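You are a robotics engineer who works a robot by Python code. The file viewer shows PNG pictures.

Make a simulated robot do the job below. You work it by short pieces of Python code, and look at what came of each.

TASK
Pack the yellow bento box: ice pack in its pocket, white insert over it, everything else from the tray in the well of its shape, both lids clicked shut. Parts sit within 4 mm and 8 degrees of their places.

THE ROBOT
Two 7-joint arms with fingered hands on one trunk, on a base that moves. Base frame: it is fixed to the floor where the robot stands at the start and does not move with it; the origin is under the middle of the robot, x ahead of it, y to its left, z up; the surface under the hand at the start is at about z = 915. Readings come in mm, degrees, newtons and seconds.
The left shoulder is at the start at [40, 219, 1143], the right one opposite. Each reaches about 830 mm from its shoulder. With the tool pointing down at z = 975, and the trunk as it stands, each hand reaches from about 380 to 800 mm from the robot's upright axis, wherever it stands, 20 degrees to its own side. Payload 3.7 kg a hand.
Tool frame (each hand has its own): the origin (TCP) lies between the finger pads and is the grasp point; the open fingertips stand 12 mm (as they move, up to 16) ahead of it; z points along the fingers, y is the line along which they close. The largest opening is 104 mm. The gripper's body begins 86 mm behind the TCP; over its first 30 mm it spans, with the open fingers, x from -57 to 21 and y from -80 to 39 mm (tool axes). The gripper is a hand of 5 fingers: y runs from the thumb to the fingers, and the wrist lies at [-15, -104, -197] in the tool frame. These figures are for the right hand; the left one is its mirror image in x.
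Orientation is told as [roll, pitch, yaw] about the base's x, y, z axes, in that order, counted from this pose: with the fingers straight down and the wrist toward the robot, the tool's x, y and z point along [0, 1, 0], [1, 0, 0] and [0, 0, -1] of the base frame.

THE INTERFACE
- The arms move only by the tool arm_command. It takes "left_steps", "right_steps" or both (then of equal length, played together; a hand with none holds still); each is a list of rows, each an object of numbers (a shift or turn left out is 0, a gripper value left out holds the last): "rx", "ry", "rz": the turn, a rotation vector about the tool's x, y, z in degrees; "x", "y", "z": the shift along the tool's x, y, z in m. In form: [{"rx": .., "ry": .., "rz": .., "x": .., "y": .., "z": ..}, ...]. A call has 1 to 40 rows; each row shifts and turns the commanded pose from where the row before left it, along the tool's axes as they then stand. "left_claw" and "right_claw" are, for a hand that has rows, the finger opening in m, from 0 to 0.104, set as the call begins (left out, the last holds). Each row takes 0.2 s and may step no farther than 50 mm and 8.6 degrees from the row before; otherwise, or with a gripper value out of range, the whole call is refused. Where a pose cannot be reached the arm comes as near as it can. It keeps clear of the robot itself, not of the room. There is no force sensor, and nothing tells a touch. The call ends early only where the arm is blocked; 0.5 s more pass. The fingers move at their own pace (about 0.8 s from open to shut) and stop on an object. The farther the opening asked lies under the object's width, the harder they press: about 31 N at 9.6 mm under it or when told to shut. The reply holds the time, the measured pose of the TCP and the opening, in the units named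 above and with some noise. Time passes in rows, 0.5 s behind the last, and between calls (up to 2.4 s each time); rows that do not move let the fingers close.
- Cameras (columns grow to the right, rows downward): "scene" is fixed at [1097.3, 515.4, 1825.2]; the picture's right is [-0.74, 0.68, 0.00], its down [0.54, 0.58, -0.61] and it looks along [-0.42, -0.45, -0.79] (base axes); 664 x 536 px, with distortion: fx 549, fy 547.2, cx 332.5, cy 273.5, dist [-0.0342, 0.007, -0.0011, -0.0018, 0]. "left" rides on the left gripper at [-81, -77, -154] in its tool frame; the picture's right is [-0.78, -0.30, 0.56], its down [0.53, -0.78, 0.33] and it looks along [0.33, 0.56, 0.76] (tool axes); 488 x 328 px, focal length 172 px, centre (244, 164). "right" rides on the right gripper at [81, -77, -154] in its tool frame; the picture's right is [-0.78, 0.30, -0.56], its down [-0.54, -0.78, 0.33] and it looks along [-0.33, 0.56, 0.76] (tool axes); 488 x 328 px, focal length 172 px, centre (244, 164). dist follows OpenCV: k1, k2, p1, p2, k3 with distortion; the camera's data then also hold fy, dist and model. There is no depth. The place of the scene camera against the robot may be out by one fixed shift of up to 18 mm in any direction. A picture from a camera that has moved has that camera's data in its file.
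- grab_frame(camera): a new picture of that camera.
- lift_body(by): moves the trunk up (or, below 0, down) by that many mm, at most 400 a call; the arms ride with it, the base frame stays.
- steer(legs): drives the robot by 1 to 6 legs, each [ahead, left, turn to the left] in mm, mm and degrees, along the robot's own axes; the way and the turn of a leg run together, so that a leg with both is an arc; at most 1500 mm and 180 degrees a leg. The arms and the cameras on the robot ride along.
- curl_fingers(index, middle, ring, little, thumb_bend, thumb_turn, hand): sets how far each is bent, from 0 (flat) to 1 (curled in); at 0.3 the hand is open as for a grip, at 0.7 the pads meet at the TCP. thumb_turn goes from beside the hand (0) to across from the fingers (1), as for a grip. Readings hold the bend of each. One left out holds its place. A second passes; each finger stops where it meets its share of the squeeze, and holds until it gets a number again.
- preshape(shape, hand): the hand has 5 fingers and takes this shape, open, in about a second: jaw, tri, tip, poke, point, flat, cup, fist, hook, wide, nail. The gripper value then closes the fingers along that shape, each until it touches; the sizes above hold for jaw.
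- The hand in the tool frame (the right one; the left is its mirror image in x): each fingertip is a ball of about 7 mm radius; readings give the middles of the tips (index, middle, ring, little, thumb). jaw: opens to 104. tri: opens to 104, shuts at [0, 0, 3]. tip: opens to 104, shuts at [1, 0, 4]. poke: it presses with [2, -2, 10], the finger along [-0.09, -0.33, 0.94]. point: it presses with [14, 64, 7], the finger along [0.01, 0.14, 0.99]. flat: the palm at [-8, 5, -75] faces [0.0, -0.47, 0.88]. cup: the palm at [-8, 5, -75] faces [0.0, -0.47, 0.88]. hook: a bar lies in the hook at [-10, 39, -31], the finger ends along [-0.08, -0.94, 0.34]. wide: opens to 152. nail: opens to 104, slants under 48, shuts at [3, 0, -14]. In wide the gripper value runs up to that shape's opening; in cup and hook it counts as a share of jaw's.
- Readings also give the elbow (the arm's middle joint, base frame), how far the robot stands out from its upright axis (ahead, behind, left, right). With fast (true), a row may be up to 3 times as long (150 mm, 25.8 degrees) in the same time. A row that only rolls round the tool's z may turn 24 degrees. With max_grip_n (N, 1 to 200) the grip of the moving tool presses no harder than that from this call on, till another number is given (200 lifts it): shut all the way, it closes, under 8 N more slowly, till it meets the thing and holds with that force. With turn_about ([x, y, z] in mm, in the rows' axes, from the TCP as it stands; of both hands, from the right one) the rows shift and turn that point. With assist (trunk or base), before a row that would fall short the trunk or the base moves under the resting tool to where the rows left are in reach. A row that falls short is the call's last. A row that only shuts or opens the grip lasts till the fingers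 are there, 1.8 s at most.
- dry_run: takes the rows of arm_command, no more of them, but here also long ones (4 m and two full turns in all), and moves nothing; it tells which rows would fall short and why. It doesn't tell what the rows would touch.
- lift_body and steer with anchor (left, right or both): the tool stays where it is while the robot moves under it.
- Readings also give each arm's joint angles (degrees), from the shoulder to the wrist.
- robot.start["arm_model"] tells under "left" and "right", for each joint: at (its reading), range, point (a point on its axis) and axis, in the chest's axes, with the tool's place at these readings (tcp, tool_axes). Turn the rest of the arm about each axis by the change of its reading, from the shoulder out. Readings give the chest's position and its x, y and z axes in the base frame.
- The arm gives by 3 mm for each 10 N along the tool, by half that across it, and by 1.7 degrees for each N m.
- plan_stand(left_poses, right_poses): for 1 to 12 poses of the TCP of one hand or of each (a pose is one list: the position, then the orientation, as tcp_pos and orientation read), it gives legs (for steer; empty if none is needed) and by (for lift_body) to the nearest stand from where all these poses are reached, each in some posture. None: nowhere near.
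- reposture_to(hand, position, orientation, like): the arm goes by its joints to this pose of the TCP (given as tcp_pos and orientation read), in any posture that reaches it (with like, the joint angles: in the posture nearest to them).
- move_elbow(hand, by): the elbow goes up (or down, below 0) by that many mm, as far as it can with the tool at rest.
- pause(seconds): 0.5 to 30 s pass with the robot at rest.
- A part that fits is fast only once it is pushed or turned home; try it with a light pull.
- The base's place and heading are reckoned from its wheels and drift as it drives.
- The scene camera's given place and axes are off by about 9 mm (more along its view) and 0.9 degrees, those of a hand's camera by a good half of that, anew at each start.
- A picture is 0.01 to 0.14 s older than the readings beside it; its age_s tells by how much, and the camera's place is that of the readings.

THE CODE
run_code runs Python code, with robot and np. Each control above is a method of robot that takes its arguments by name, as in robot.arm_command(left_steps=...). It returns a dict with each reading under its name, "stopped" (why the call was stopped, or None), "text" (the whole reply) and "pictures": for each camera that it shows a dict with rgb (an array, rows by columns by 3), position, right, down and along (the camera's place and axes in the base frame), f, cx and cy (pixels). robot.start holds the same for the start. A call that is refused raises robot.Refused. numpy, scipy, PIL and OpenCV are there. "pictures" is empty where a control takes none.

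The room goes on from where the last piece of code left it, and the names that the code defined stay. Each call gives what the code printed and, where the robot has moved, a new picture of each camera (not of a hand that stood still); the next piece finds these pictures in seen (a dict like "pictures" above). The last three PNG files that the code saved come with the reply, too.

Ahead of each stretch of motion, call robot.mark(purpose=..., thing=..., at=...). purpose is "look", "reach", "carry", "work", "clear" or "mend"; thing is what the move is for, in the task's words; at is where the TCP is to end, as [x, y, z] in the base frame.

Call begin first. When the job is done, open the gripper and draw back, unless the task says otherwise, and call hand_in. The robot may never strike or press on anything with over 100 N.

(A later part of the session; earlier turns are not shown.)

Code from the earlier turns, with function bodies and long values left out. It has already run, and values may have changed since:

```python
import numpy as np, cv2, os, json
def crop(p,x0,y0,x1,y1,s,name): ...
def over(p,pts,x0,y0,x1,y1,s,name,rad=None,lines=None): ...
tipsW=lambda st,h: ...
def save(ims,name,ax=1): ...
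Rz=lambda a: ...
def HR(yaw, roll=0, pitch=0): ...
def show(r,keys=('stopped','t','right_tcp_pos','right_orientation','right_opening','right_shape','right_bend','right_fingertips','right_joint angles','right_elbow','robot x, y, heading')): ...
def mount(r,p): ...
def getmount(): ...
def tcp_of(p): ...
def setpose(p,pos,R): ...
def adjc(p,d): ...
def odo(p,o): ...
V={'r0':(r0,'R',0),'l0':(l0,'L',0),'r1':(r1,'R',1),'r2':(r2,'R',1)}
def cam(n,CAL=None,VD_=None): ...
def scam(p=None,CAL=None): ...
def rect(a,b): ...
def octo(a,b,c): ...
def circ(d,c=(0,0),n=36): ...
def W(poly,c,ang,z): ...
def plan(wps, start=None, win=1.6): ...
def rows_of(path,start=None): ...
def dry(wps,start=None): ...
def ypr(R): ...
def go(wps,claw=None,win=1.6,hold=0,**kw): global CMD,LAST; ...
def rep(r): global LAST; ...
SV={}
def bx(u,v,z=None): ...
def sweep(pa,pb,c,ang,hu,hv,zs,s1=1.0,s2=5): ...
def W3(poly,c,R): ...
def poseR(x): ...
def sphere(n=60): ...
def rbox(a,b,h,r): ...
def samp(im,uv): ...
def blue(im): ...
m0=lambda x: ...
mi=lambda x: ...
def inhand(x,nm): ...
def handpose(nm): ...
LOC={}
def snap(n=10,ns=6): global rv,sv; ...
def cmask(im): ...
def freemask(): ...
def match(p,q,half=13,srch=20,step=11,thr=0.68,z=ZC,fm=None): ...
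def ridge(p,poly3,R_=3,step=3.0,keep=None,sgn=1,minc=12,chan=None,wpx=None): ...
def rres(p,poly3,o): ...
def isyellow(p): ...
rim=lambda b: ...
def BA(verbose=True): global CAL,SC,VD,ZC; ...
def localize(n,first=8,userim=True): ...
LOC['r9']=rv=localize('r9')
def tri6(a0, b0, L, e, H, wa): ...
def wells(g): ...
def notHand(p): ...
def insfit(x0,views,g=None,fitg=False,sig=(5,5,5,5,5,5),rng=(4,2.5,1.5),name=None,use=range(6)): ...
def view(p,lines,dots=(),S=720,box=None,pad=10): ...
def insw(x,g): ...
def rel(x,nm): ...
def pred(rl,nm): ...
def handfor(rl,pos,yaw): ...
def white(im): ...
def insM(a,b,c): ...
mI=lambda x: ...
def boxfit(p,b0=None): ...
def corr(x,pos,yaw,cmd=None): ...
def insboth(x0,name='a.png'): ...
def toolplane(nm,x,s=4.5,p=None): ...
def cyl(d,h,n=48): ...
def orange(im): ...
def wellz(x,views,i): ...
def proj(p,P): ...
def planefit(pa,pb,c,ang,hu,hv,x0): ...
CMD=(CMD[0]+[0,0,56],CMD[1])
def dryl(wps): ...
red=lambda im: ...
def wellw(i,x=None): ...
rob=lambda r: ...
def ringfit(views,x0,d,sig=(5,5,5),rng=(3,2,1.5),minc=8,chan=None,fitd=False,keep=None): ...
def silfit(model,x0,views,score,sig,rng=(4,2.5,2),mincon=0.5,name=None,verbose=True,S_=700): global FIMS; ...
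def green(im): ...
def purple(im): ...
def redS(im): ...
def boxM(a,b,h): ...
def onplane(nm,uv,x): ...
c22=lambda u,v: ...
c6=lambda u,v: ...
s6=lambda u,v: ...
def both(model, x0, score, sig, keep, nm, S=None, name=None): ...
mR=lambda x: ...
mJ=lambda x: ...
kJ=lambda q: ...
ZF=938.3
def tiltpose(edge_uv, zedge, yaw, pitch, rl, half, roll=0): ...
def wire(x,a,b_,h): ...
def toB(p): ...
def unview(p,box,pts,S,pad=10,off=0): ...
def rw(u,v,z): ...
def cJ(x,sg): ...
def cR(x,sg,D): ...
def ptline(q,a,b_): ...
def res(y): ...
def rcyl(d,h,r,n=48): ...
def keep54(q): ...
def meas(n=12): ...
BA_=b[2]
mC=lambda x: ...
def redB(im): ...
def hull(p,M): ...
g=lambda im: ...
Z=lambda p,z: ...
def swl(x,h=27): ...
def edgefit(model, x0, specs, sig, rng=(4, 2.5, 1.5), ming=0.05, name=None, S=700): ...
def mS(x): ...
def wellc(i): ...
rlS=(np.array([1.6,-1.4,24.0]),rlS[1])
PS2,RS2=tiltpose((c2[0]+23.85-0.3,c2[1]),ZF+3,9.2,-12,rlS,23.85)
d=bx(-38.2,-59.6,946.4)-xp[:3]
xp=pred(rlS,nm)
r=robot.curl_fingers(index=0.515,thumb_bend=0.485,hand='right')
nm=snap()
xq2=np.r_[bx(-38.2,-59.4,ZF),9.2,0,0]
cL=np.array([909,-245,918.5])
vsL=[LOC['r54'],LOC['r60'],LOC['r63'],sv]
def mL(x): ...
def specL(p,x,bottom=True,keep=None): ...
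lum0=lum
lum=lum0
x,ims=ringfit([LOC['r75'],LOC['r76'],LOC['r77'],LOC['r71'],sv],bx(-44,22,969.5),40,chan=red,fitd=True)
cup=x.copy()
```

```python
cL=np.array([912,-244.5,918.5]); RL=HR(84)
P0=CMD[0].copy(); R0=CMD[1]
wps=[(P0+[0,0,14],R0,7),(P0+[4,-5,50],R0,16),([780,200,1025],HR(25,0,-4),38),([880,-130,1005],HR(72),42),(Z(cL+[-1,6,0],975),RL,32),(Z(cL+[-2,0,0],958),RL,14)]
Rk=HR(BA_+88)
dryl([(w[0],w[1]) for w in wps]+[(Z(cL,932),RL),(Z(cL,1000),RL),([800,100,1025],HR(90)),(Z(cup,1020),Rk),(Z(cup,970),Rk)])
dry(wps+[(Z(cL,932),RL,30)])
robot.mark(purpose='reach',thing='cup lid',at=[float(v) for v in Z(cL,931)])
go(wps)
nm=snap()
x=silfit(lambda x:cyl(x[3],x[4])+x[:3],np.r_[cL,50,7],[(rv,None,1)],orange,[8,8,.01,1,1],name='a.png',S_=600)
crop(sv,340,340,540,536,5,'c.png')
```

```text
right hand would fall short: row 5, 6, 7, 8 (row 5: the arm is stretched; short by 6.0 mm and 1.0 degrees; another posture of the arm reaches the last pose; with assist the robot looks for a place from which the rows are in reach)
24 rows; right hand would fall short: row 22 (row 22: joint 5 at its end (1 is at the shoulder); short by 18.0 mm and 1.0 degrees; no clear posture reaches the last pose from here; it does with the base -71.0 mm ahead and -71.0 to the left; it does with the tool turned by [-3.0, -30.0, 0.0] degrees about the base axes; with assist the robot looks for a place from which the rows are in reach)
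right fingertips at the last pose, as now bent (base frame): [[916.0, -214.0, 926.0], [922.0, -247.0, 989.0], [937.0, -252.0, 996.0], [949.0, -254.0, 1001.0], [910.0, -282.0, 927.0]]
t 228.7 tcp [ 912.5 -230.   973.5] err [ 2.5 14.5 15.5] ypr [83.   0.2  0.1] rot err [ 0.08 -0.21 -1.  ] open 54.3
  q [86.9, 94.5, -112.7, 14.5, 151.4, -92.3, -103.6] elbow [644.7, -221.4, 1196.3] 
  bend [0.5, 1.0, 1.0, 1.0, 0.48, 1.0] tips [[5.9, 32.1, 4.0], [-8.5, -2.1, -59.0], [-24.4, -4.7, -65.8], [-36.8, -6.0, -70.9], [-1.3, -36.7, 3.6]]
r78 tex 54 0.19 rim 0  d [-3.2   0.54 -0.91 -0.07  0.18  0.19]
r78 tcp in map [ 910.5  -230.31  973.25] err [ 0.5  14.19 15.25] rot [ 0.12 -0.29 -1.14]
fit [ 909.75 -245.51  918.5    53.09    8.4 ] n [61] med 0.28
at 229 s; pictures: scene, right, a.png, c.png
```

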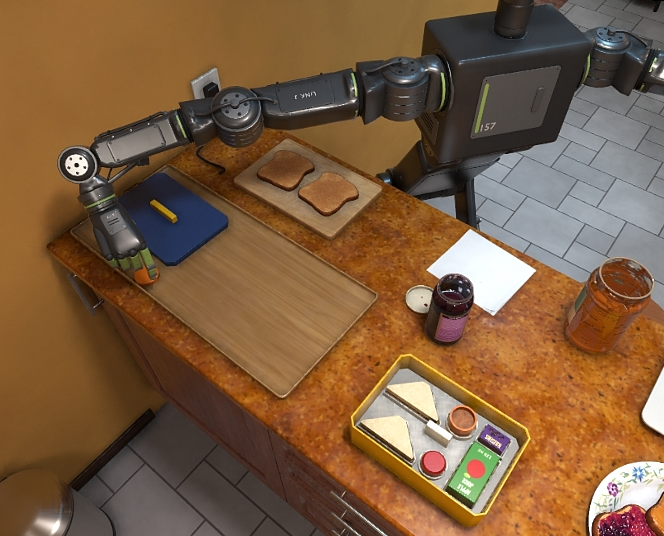

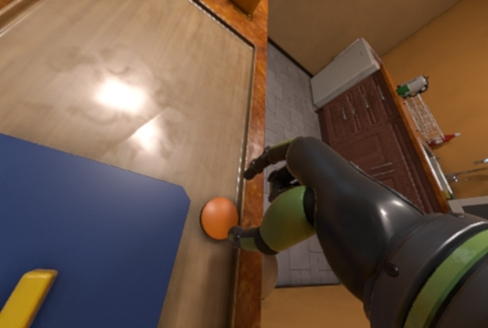

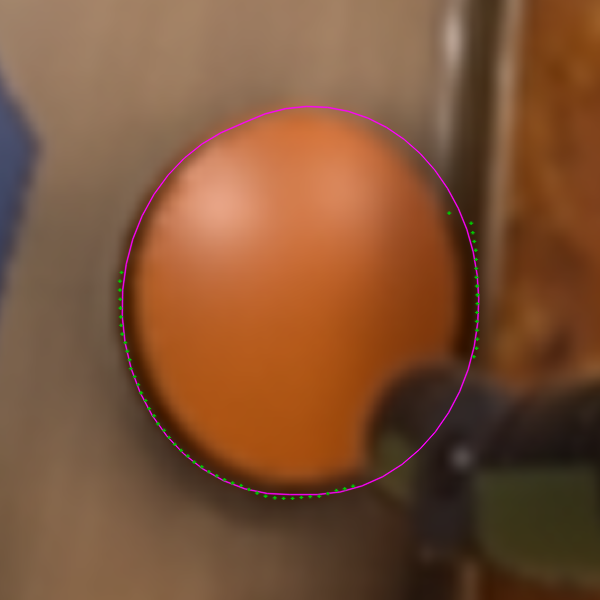

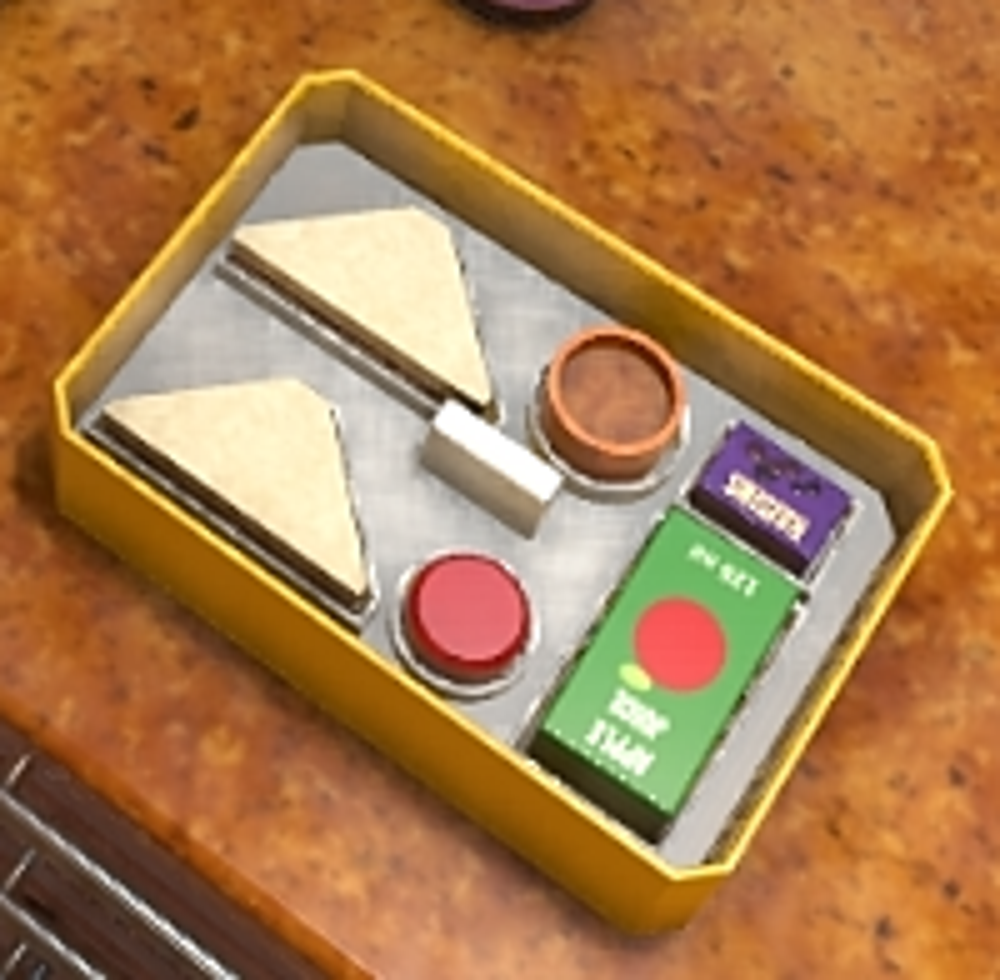

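```python
import re,ast
def drytips(rows):
    r=robot.dry_run(right_steps=rows); t=r['text']; return np.array(ast.literal_eval(re.search(r'\(base frame\): (\[\[.*?\]\])',t).group(1))),t.split('\n')[0]
T0,t=drytips([dict(x=0,y=0,z=0)]); print(t); print(T0); print(tipsW(LAST,'right').round(1))
T1,t=drytips([dict(x=0,y=1.0,z=0)]); T2,t=drytips([dict(x=1.0,y=0,z=0)]); print((T1-T0).mean(0),(T2-T0).mean(0))
```

```text
every row is in reach
[[ 906. -195.  969.]
 [ 917. -231. 1032.]
 [ 932. -236. 1040.]
 [ 944. -238. 1045.]
 [ 905. -264.  970.]]
[[ 910.6 -197.4  969.5]
 [ 920.5 -233.2 1032.5]
 [ 935.9 -237.7 1039.4]
 [ 948.  -240.5 1044.5]
 [ 909.3 -266.6  969.8]]
[125.  992.2   0.6] [-992.   124.8   -2. ]
at 229 s; pictures: scene
```

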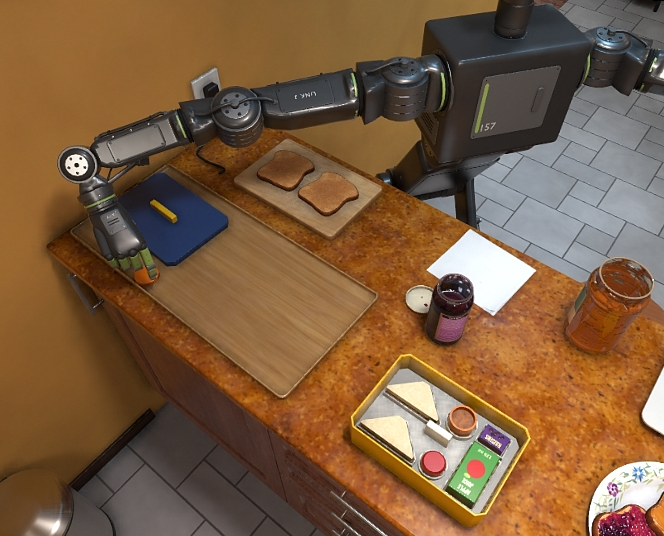

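```python
CMD=(np.array([909.,-228,975.3]),HR(82.8))
cL=np.array([911.5,-245,918.5])
for yw in (68,63,58):
    RL=HR(yw); print(yw)
    w=[(Z(cL+[-2,0,0],955),RL,10,5),(Z(cL+[-2,0,0],931),RL,12),(Z(cL+[-8,10,0],985),RL,18),([820,60,1020],HR(80),40),(Z(cup+[8,-30,0],1025),Rk,40),(Z(cup,1000),Rk,20),(Z(cup,968),Rk,20)]
    dry(w)
```

```text
68
Traceback (most recent call last):
  File "code147", line 5, in <module>
    w=[(Z(cL+[-2,0,0],955),RL,10,5),(Z(cL+[-2,0,0],931),RL,12),(Z(cL+[-8,10,0],985),RL,18),([820,60,1020],HR(80),40),(Z(cup+[8,-30,0],1025),Rk,40),(Z(cup,1000),Rk,20),(Z(cup,968),Rk,20)]
                                                                                                                        ~~~^~~~~~~~~~
ValueError: operands could not be broadcast together with shapes (4,) (3,)
at 229 s; pictures: none, as the robot has not moved
```

```python
cup=cup[:3]
for yw in (68,63,58):
    RL=HR(yw); print(yw)
    w=[(Z(cL+[-2,0,0],955),RL,10,5),(Z(cL+[-2,0,0],931),RL,12),(Z(cL+[-8,10,0],985),RL,18),([820,60,1020],HR(80),40),(Z(cup+[8,-30,0],1025),Rk,40),(Z(cup,1000),Rk,20),(Z(cup,968),Rk,20)]
    dry(w)
```

```text
68
30 rows; every row is in reach
right fingertips at the last pose, as now bent (base frame): [[688.0, 438.0, 962.0], [707.0, 406.0, 1025.0], [723.0, 405.0, 1032.0], [735.0, 406.0, 1037.0], [703.0, 370.0, 963.0]]
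63
31 rows; every row is in reach
right fingertips at the last pose, as now bent (base frame): [[687.0, 438.0, 962.0], [706.0, 406.0, 1025.0], [723.0, 405.0, 1032.0], [735.0, 405.0, 1037.0], [703.0, 370.0, 963.0]]
58
32 rows; every row is in reach
right fingertips at the last pose, as now bent (base frame): [[688.0, 438.0, 962.0], [707.0, 406.0, 1025.0], [723.0, 405.0, 1032.0], [735.0, 405.0, 1037.0], [704.0, 370.0, 963.0]]
at 229 s; pictures: scene
```

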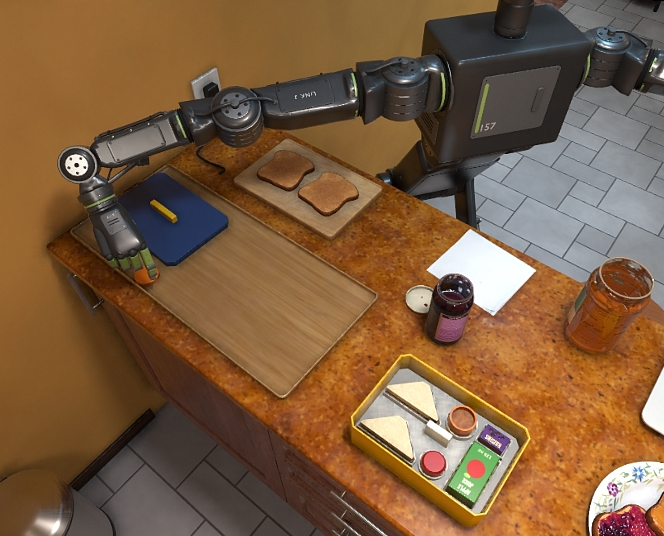

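```python
RL=HR(66)
go([(Z(cL+[-2,0,0],960),RL,10,5),(Z(cL+[-2,0,0],946),RL,10)],claw=62)
nm=snap(); P,R=handpose(nm); tp=P+np.array(LAST['right_fingertips'])[[0,4]]@R.T; print(tp)
x=silfit(lambda x:cyl(50.5,7)+x[:3],cL,[(rv,None,1)],orange,[8,8,.01])
x2=silfit(lambda x:cyl(50,7)+x[:3],cL,[(SV['r77'],None,1)],orange,[8,8,.01])
a=over(rv,tp,180,140,300,260,6,None,rad=7,lines=[W(circ(50),x[:2],0,925.5)])
b_=over(sv,tp,120,235,180,295,12,None,rad=7,lines=[W(circ(50),x2[:2],0,925.5)])
save([g(a),g(b_)],'a.png')
```

```text
t 231.1 tcp [ 910.  -245.9  944.7] err [ 0.5 -0.9 -1.3] ypr [66.1  0.1 -0. ] rot err [-0.04 -0.09  0.1 ] open 60.8
  q [91.4, 108.7, -107.1, 38.9, 139.5, -72.6, -84.0] elbow [596.0, -285.5, 1190.8] 
  bend [0.46, 0.93, 0.95, 0.96, 0.46, 1.0] tips [[0.1, 37.7, 4.3], [-9.4, -4.1, -46.5], [-24.1, -7.0, -55.7], [-36.3, -7.8, -61.9], [0.1, -38.8, 3.2]]
r79 tex 0  rim 0  d [0. 0. 0. 0. 0. 0.]
r79 tcp in map [ 910.27 -244.3   944.94] err [ 0.77  0.7  -1.06] rot [-0.04 -0.08  0.09]
[[ 925.46 -209.8   940.64]
 [ 894.46 -279.74  941.75]]
fit [ 912.68 -244.67  918.5 ] n [58] med 0.7
fit [ 909.21 -245.48  918.5 ] n [62] med 0.28
at 231 s; pictures: scene, right, a.png
```

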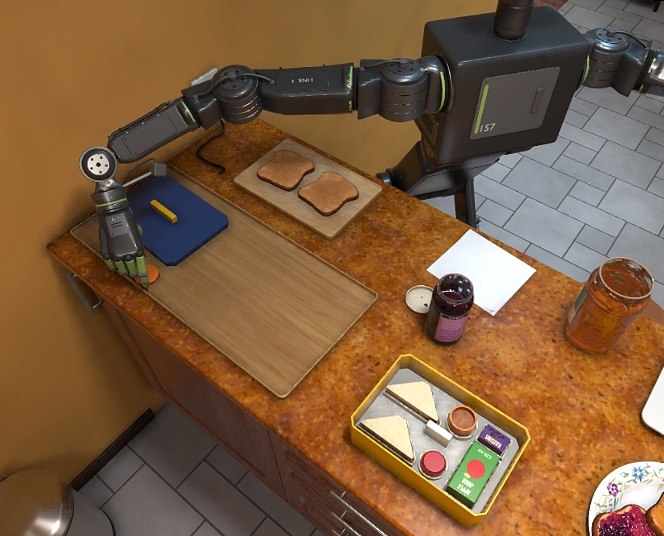

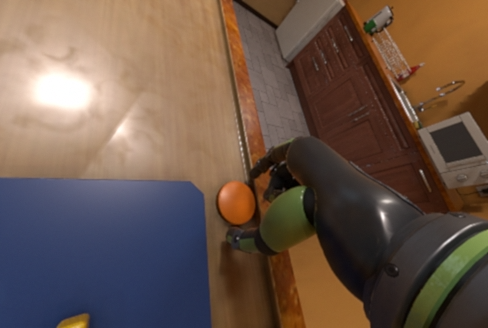

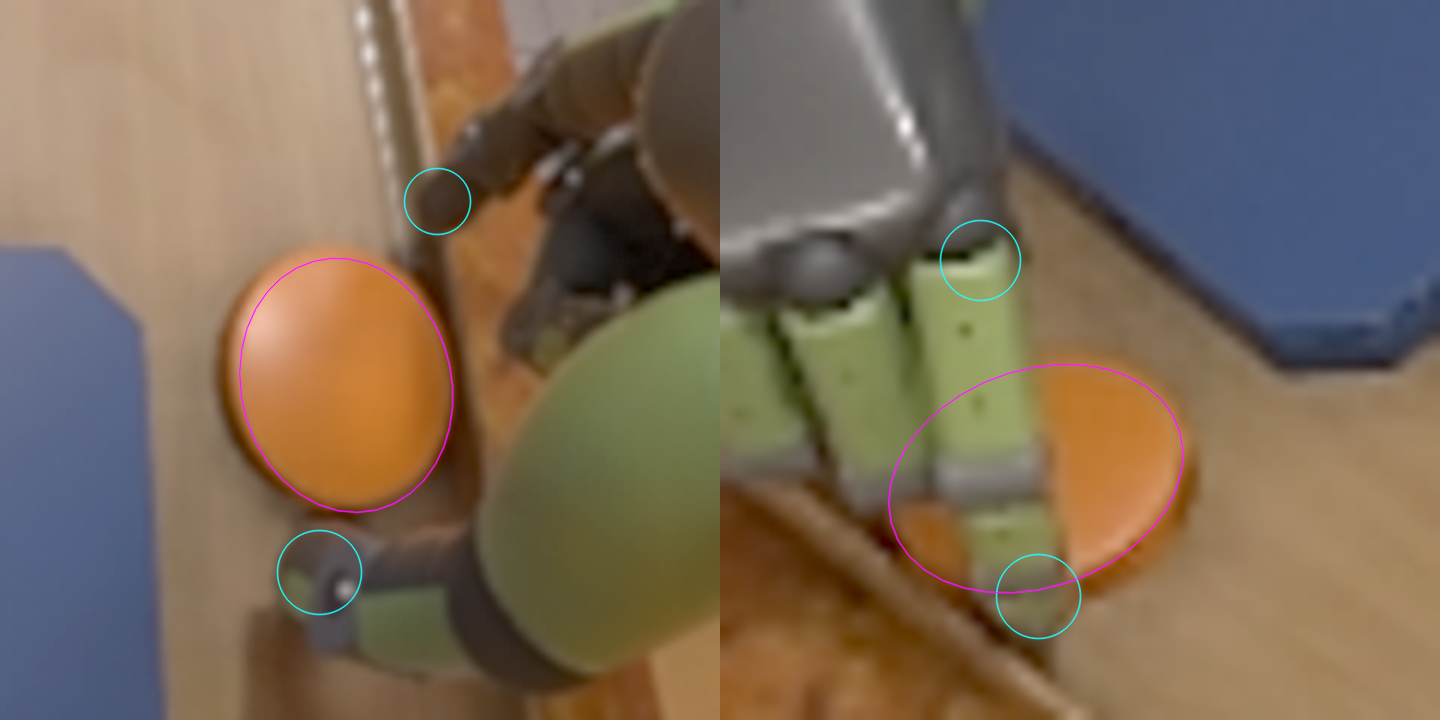

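```python
go([(CMD[0]+[0.5,0.9,-13.2],RL,5)])
nm=snap(8,3); P,R=handpose(nm); tp=P+np.array(LAST['right_fingertips'])[[0,4]]@R.T; print(tp)
a=over(rv,tp,180,140,300,260,6,None,rad=7,lines=[W(circ(50),[911.5,-243.5],0,925.5)])
b_=over(sv,tp,120,235,180,295,12,None,rad=7)
save([g(a),g(b_)],'a.png')
```

```text
t 232.6 tcp [ 909.5 -243.9  932.4] err [-0.5  0.2 -0.4] ypr [66.1  0.1 -0. ] rot err [-0.04 -0.09  0.1 ] open 64.1
  q [94.0, 108.3, -111.3, 38.6, 140.8, -71.3, -85.1] elbow [599.8, -282.4, 1185.6] 
  bend [0.46, 0.93, 0.95, 0.96, 0.46, 1.0] tips [[0.2, 37.3, 4.8], [-9.4, -4.1, -46.5], [-24.1, -7.0, -55.7], [-36.3, -7.8, -61.9], [0.1, -38.8, 3.2]]
r80 tex 0  rim 0  d [0. 0. 0. 0. 0. 0.]
r80 tcp in map [ 909.38 -243.82  931.56] err [-0.62  0.28 -1.24] rot [ 0.01 -0.06  0.17]
[[ 924.27 -209.62  926.78]
 [ 893.61 -279.27  928.34]]
at 233 s; pictures: scene, right, a.png
```

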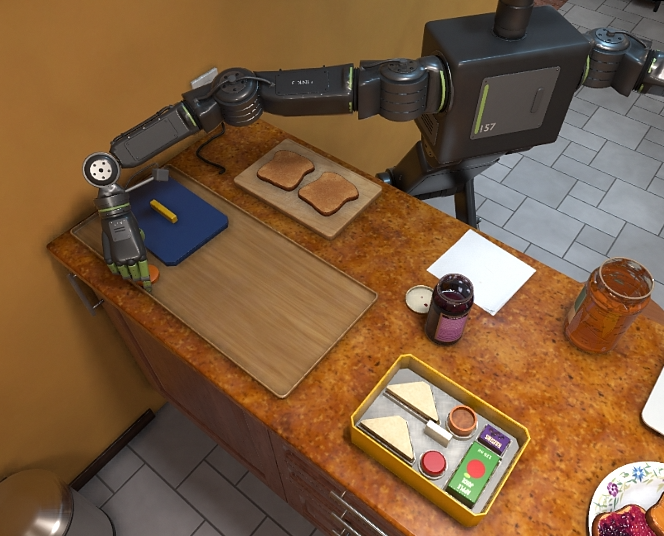

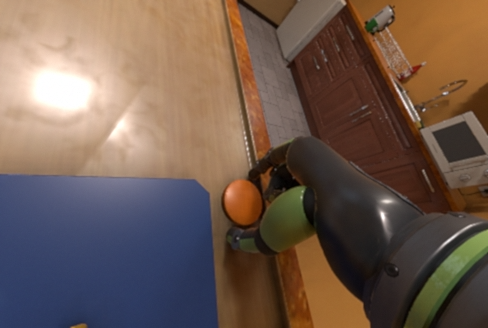

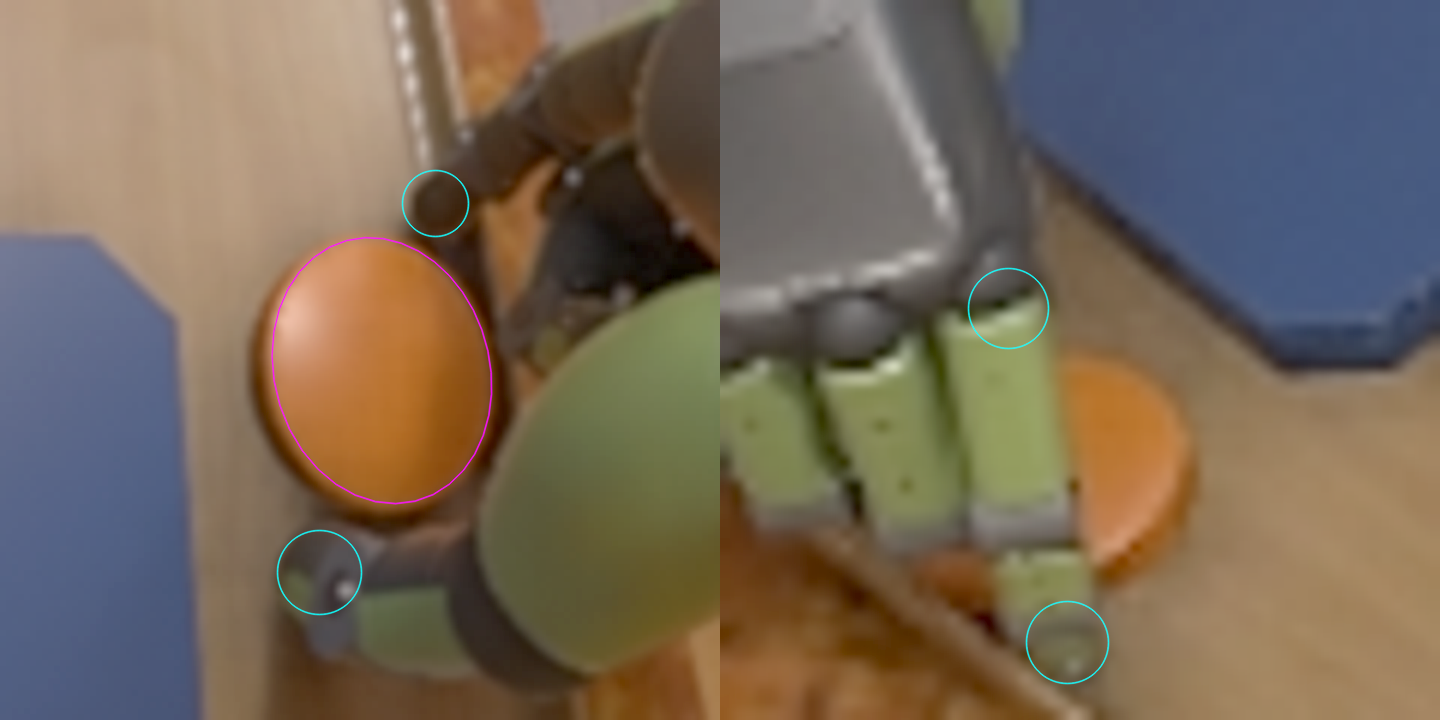

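```python
go([],claw=0,hold=1,max_grip_n=5)
nm=snap(8,3); nmG=nm; P,R=handpose(nm); tp=P+np.array(LAST['right_fingertips'])[[0,4]]@R.T; print(tp)
a=over(rv,tp,180,140,300,260,6,None,rad=7,lines=[W(circ(50),[911.5,-243.5],0,925.5)])
b_=over(sv,tp,120,235,180,295,12,None,rad=7)
save([g(a),g(b_)],'a.png')
```

```text
t 234.1 tcp [ 909.2 -244.1  931. ] err [-0.8  0.  -1.8] ypr [66.1  0.1 -0. ] rot err [-0.04 -0.09  0.1 ] open 46.9
  q [94.1, 108.3, -111.4, 38.6, 140.8, -71.3, -85.1] elbow [596.8, -282.4, 1183.3] 
  bend [0.53, 0.97, 0.99, 0.99, 0.51, 1.0] tips [[-0.4, 29.5, 3.8], [-9.0, -3.3, -52.3], [-24.8, -6.6, -60.7], [-35.8, -8.0, -65.9], [0.3, -32.2, 3.8]]
r81 tex 0  rim 0  d [0. 0. 0. 0. 0. 0.]
r81 tcp in map [ 909.87 -243.48  931.02] err [-0.13  0.62 -1.78] rot [-0.03 -0.05  0.13]
[[ 922.17 -216.67  927.22]
 [ 896.57 -272.81  927.22]]
at 234 s; pictures: scene, right, a.png
```

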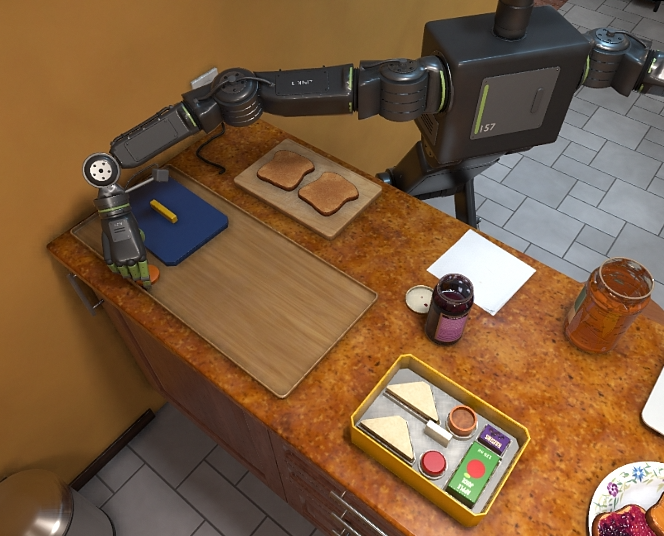

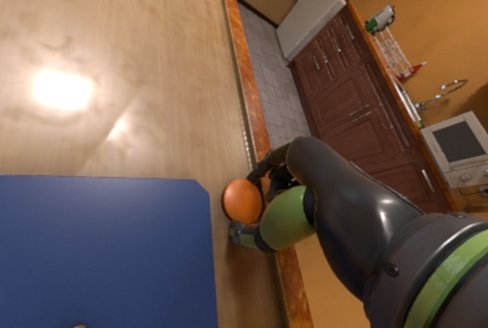

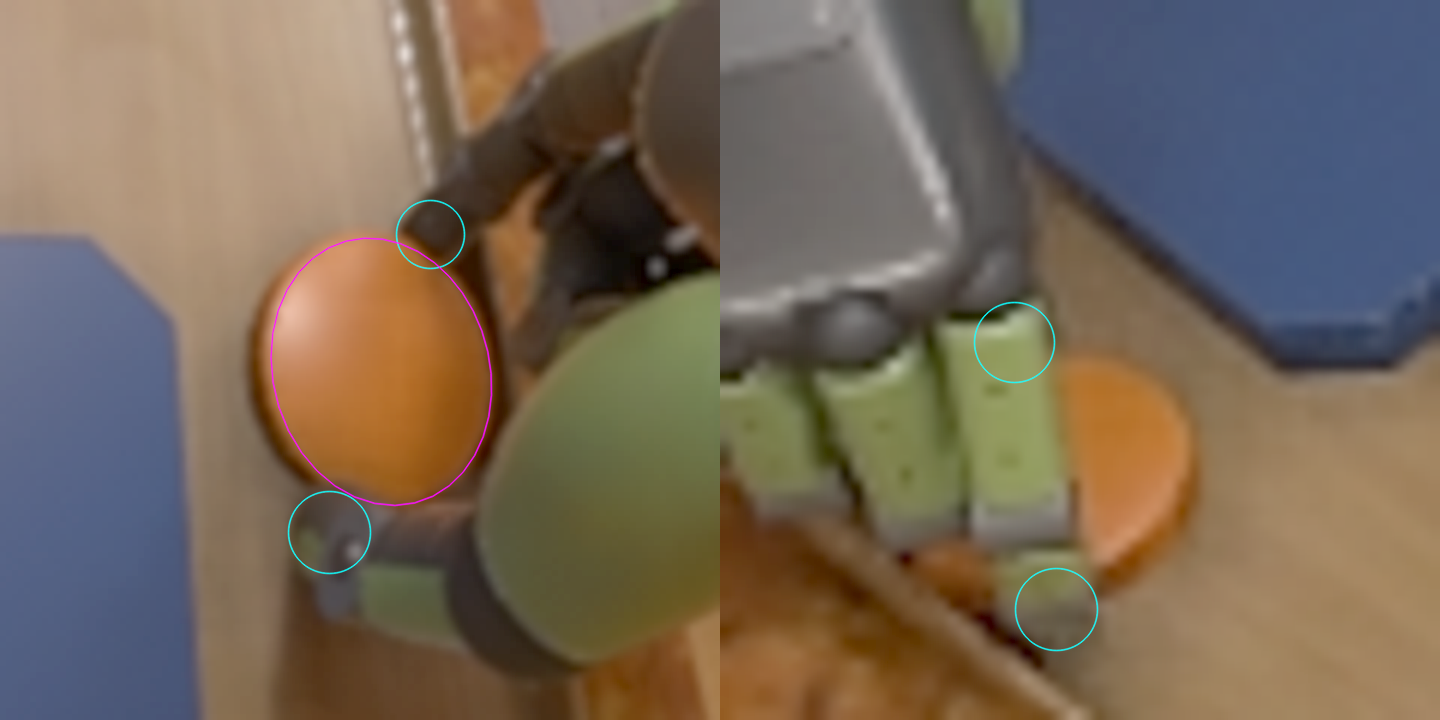

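```python
robot.mark(purpose='carry',thing='cup lid',at=[float(v) for v in Z(cup,980)])
go([(CMD[0]+[0,0,26],RL,7)])
nm=snap(8,3)
save([g(cv2.resize(V[n_][0]['rgb'][160:245,200:285],None,fx=8,fy=8,interpolation=cv2.INTER_CUBIC)) for n_ in [nmG,nm]],'b.png')
crop(sv,115,230,185,300,10,'a.png')
```

```text
t 235.7 tcp [ 909.3 -242.5  959.3] err [-0.7  1.6  0.5] ypr [66.1  0.1 -0.1] rot err [-0.13 -0.05  0.1 ] open 46.8
  q [89.1, 109.5, -102.2, 40.7, 137.2, -73.4, -81.9] elbow [594.8, -289.3, 1200.1] 
  bend [0.53, 0.99, 1.0, 1.0, 0.51, 1.0] tips [[-0.4, 29.5, 3.8], [-9.5, -2.4, -56.8], [-24.9, -5.6, -64.9], [-35.6, -5.5, -69.0], [0.3, -32.2, 3.8]]
r82 tex 0  rim 0  d [0. 0. 0. 0. 0. 0.]
r82 tcp in map [ 909.85 -243.43  957.86] err [-0.15  0.67 -0.94] rot [-0.11 -0.09  0.16]
at 236 s; pictures: scene, right, b.png, a.png
```

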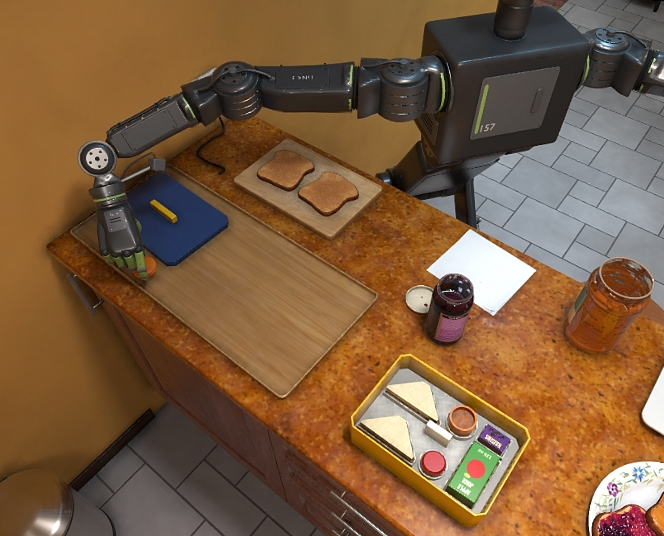

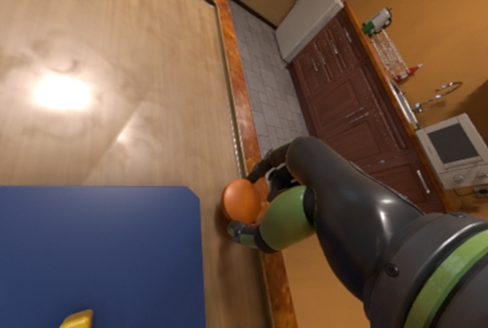

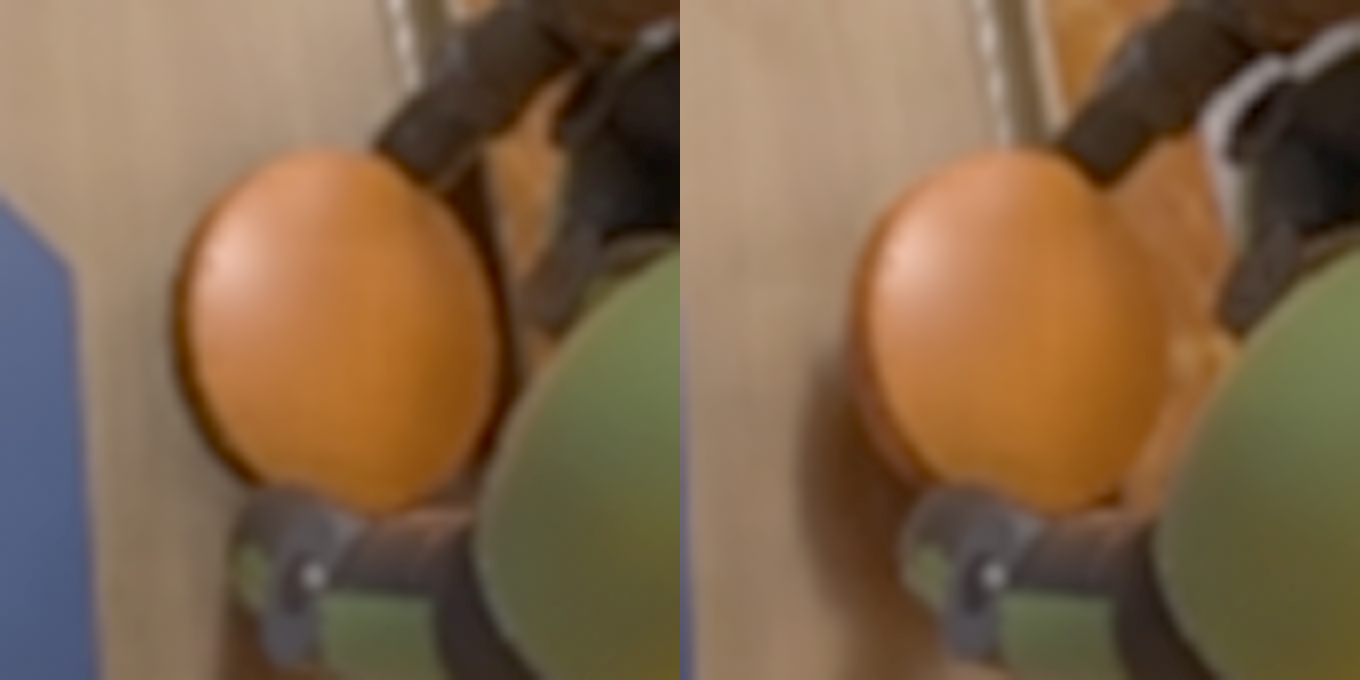

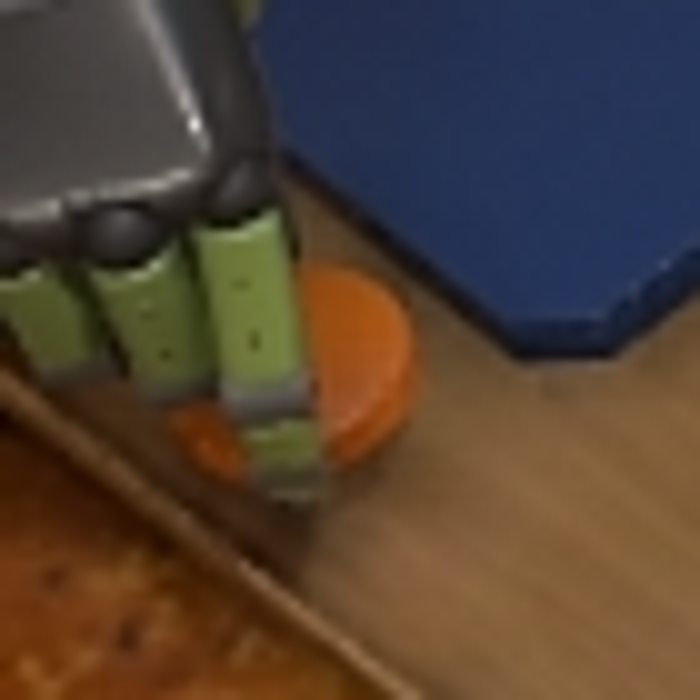

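```python
def ok(wps):
    rows=rows_of(plan(wps)); assert len(rows)<=40,len(rows)
    r=robot.dry_run(right_steps=rows); t=r['text'].split('\n')[0]; print(len(rows),'rows;',t); return t.startswith('every row')
Rk=HR(BA_+86)
wps=[(CMD[0]+[-12,40,45],HR(67),18),([820,60,1020],HR(80),36),(Z(cup+[8,-40,0],1028),Rk,36),(Z(cup+[-2,0,0],1003),Rk,14)]
if ok(wps+[(Z(cup,968),Rk,20)]):
    go(wps); nm=snap()
    save([g(view(p,[],S=700,box=cyl(50,50)+np.r_[cup[:2],950],pad=12)) for p in (rv,sv)],'a.png')
```

```text
27 rows; every row is in reach
t 241.6 tcp [ 695.8  406.4 1000.5] err [-1.03 -0.1  -2.5 ] ypr [95.2  0.2  0.2] rot err [ 0.22 -0.18  0.17] open 46.2
  q [77.7, 50.4, -69.5, 74.8, 86.7, -61.8, -12.2] elbow [667.1, 13.2, 1160.7] 
  bend [0.53, 0.99, 1.0, 1.0, 0.51, 1.0] tips [[-0.4, 29.5, 3.8], [-9.5, -2.4, -56.8], [-24.9, -5.6, -64.9], [-35.6, -5.5, -69.0], [0.3, -32.2, 3.8]]
r83 tex 463 0.11 rim 119 0.12 d [ 0.93  0.39 -0.45  0.02 -0.12  0.15]
r83 tcp in map [ 697.15  405.08 1001.55] err [ 0.32 -1.42 -1.45] rot [ 0.1  -0.03  0.16]
at 242 s; pictures: scene, right, a.png
```

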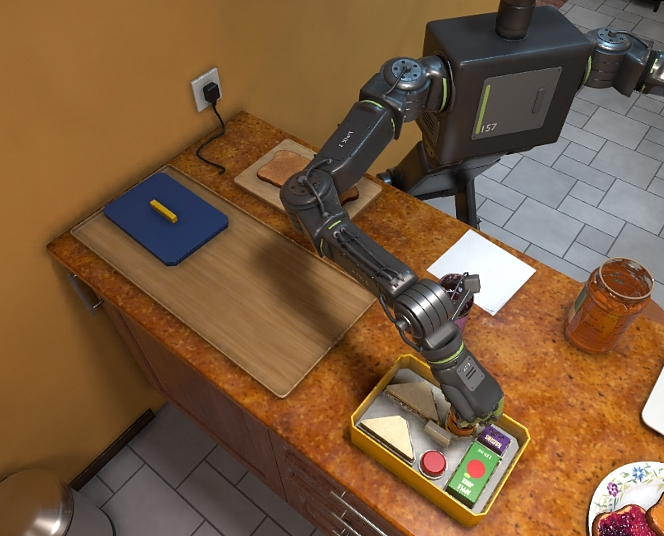

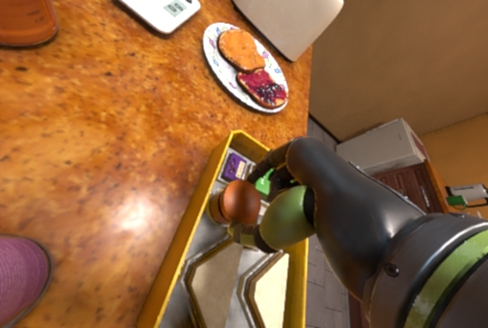

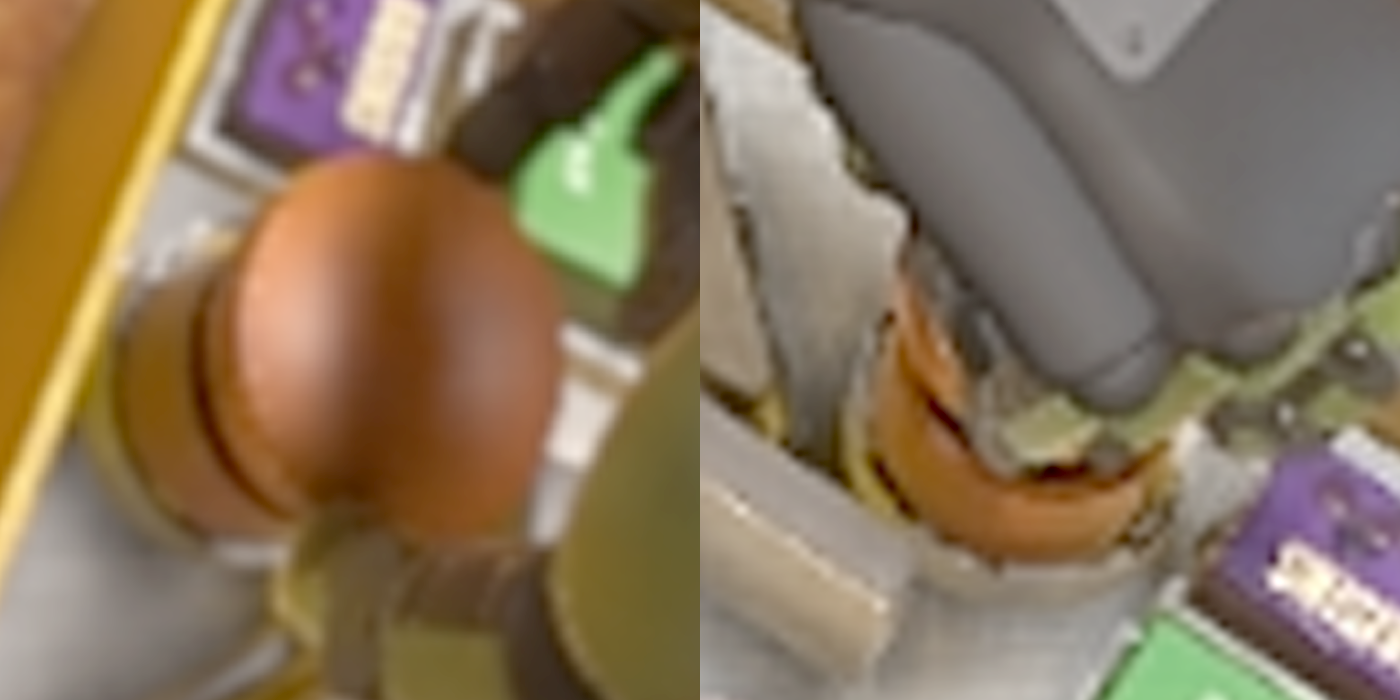

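```python
P,R=handpose(nm)
x0=np.r_[P+R@[0,0,12.5],50.5,7,0,0]
def lum(p): im=p['rgb'].astype(np.float32); return ((im[...,0]-im[...,1])/(im.sum(2)+20)*4).astype(np.float32)
def keepL(q): return not(q[1]>218 and q[0]>228) and not (q[0]<238 and q[1]>183)
sp=specL(rv,x0,bottom=False,keep=keepL)
xa=edgefit(mL,x0,[sp],[5,5,.01,.01,.01,.01,.01],rng=(2.5,1.5))
lum=lum0
sp2=specL(rv,x0,bottom=False,keep=lambda q:not(q[1]>218 and q[0]>226))
xb=edgefit(mL,xa,[sp2],[5,5,.01,2,.01,.01,.01],rng=(1.5,1.2))
xc=edgefit(mL,xb,[sp2],[5,5,.01,2,.01,6,6],rng=(1.5,1.2))
for x in (xa,xb,xc): print(R.T@(x[:3]-P), x[:2]-cup[:2])
L=lambda x:[W(circ(x[3]),x[:2],0,x[2]),W(circ(x[3]),x[:2],0,x[2]+7)]
C=[W(circ(44.6),cup[:2],0,970.5),W(circ(37.5),cup[:2],0,970.5)]
save([g(view(p,L(xb)+C,S=800,pad=8)) for p in (rv,sv)],'a.png')
```

```text
fit [696.16 405.97 989.05  50.5    7.     0.    -0.  ] [37] 0.5
fit [697.03 405.05 989.05  50.66   7.     0.     0.  ] [68] 0.62
fit [697.01 405.16 989.05  50.32   7.     2.88   1.17] [66] 0.39
[ 0.91  0.95 12.5 ] [-2.67 -0.53]
[ 0.12 -0.05 12.5 ] [-1.8  -1.46]
[ 0.14  0.06 12.5 ] [-1.82 -1.34]
at 242 s; pictures: a.png
```

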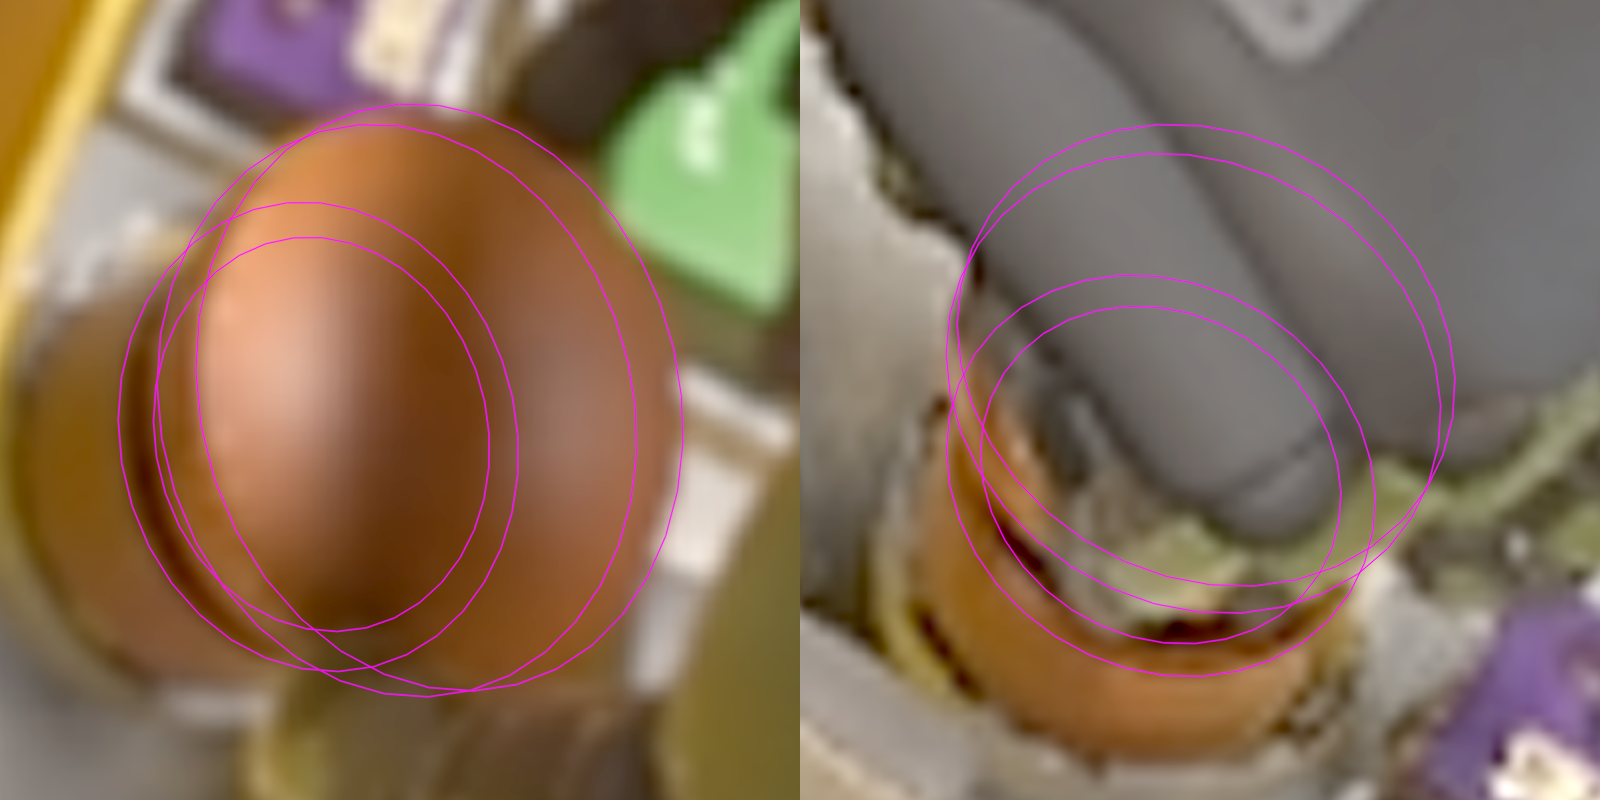

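```python
rL=np.array([0.2,0.1,12.5])
d=np.r_[cup[:2],972.0]-(P+R@rL); print(d)
go([(CMD[0]+[d[0],d[1],-7],Rk,6),(CMD[0]+d,Rk,5)])
nm=snap(); P,R=handpose(nm); x=np.r_[P+R@rL,50.5,7]; print(x[:3]-cup)
save([g(view(p,L(x)+C+[W(circ(44),cup[:2],0,955)],S=800,pad=10)) for p in (rv,sv)],'a.png')
```

```text
[  1.89   1.31 -17.05]
t 242.9 tcp [697.9 408.2 985.6] err [-0.82  0.38 -0.35] ypr [95.2  0.2  0.3] rot err [ 0.32 -0.17  0.17] open 46.2
  q [75.9, 49.8, -69.6, 73.7, 86.4, -60.0, -13.3] elbow [665.4, 16.6, 1154.7] 
  bend [0.53, 0.99, 1.0, 1.0, 0.51, 1.0] tips [[-0.4, 29.5, 3.8], [-9.5, -2.4, -56.8], [-24.9, -5.6, -64.9], [-35.6, -5.5, -69.0], [0.3, -32.2, 3.8]]
r84 tex 433 0.11 rim 116 0.11 d [ 1.46  1.8  -1.13 -0.02 -0.02  0.02]
r84 tcp in map [698.97 407.43 984.64] err [ 0.26 -0.38 -1.31] rot [ 0.12 -0.03  0.2 ]
[-0.06  1.04  1.54]
at 243 s; pictures: scene, right, a.png
```

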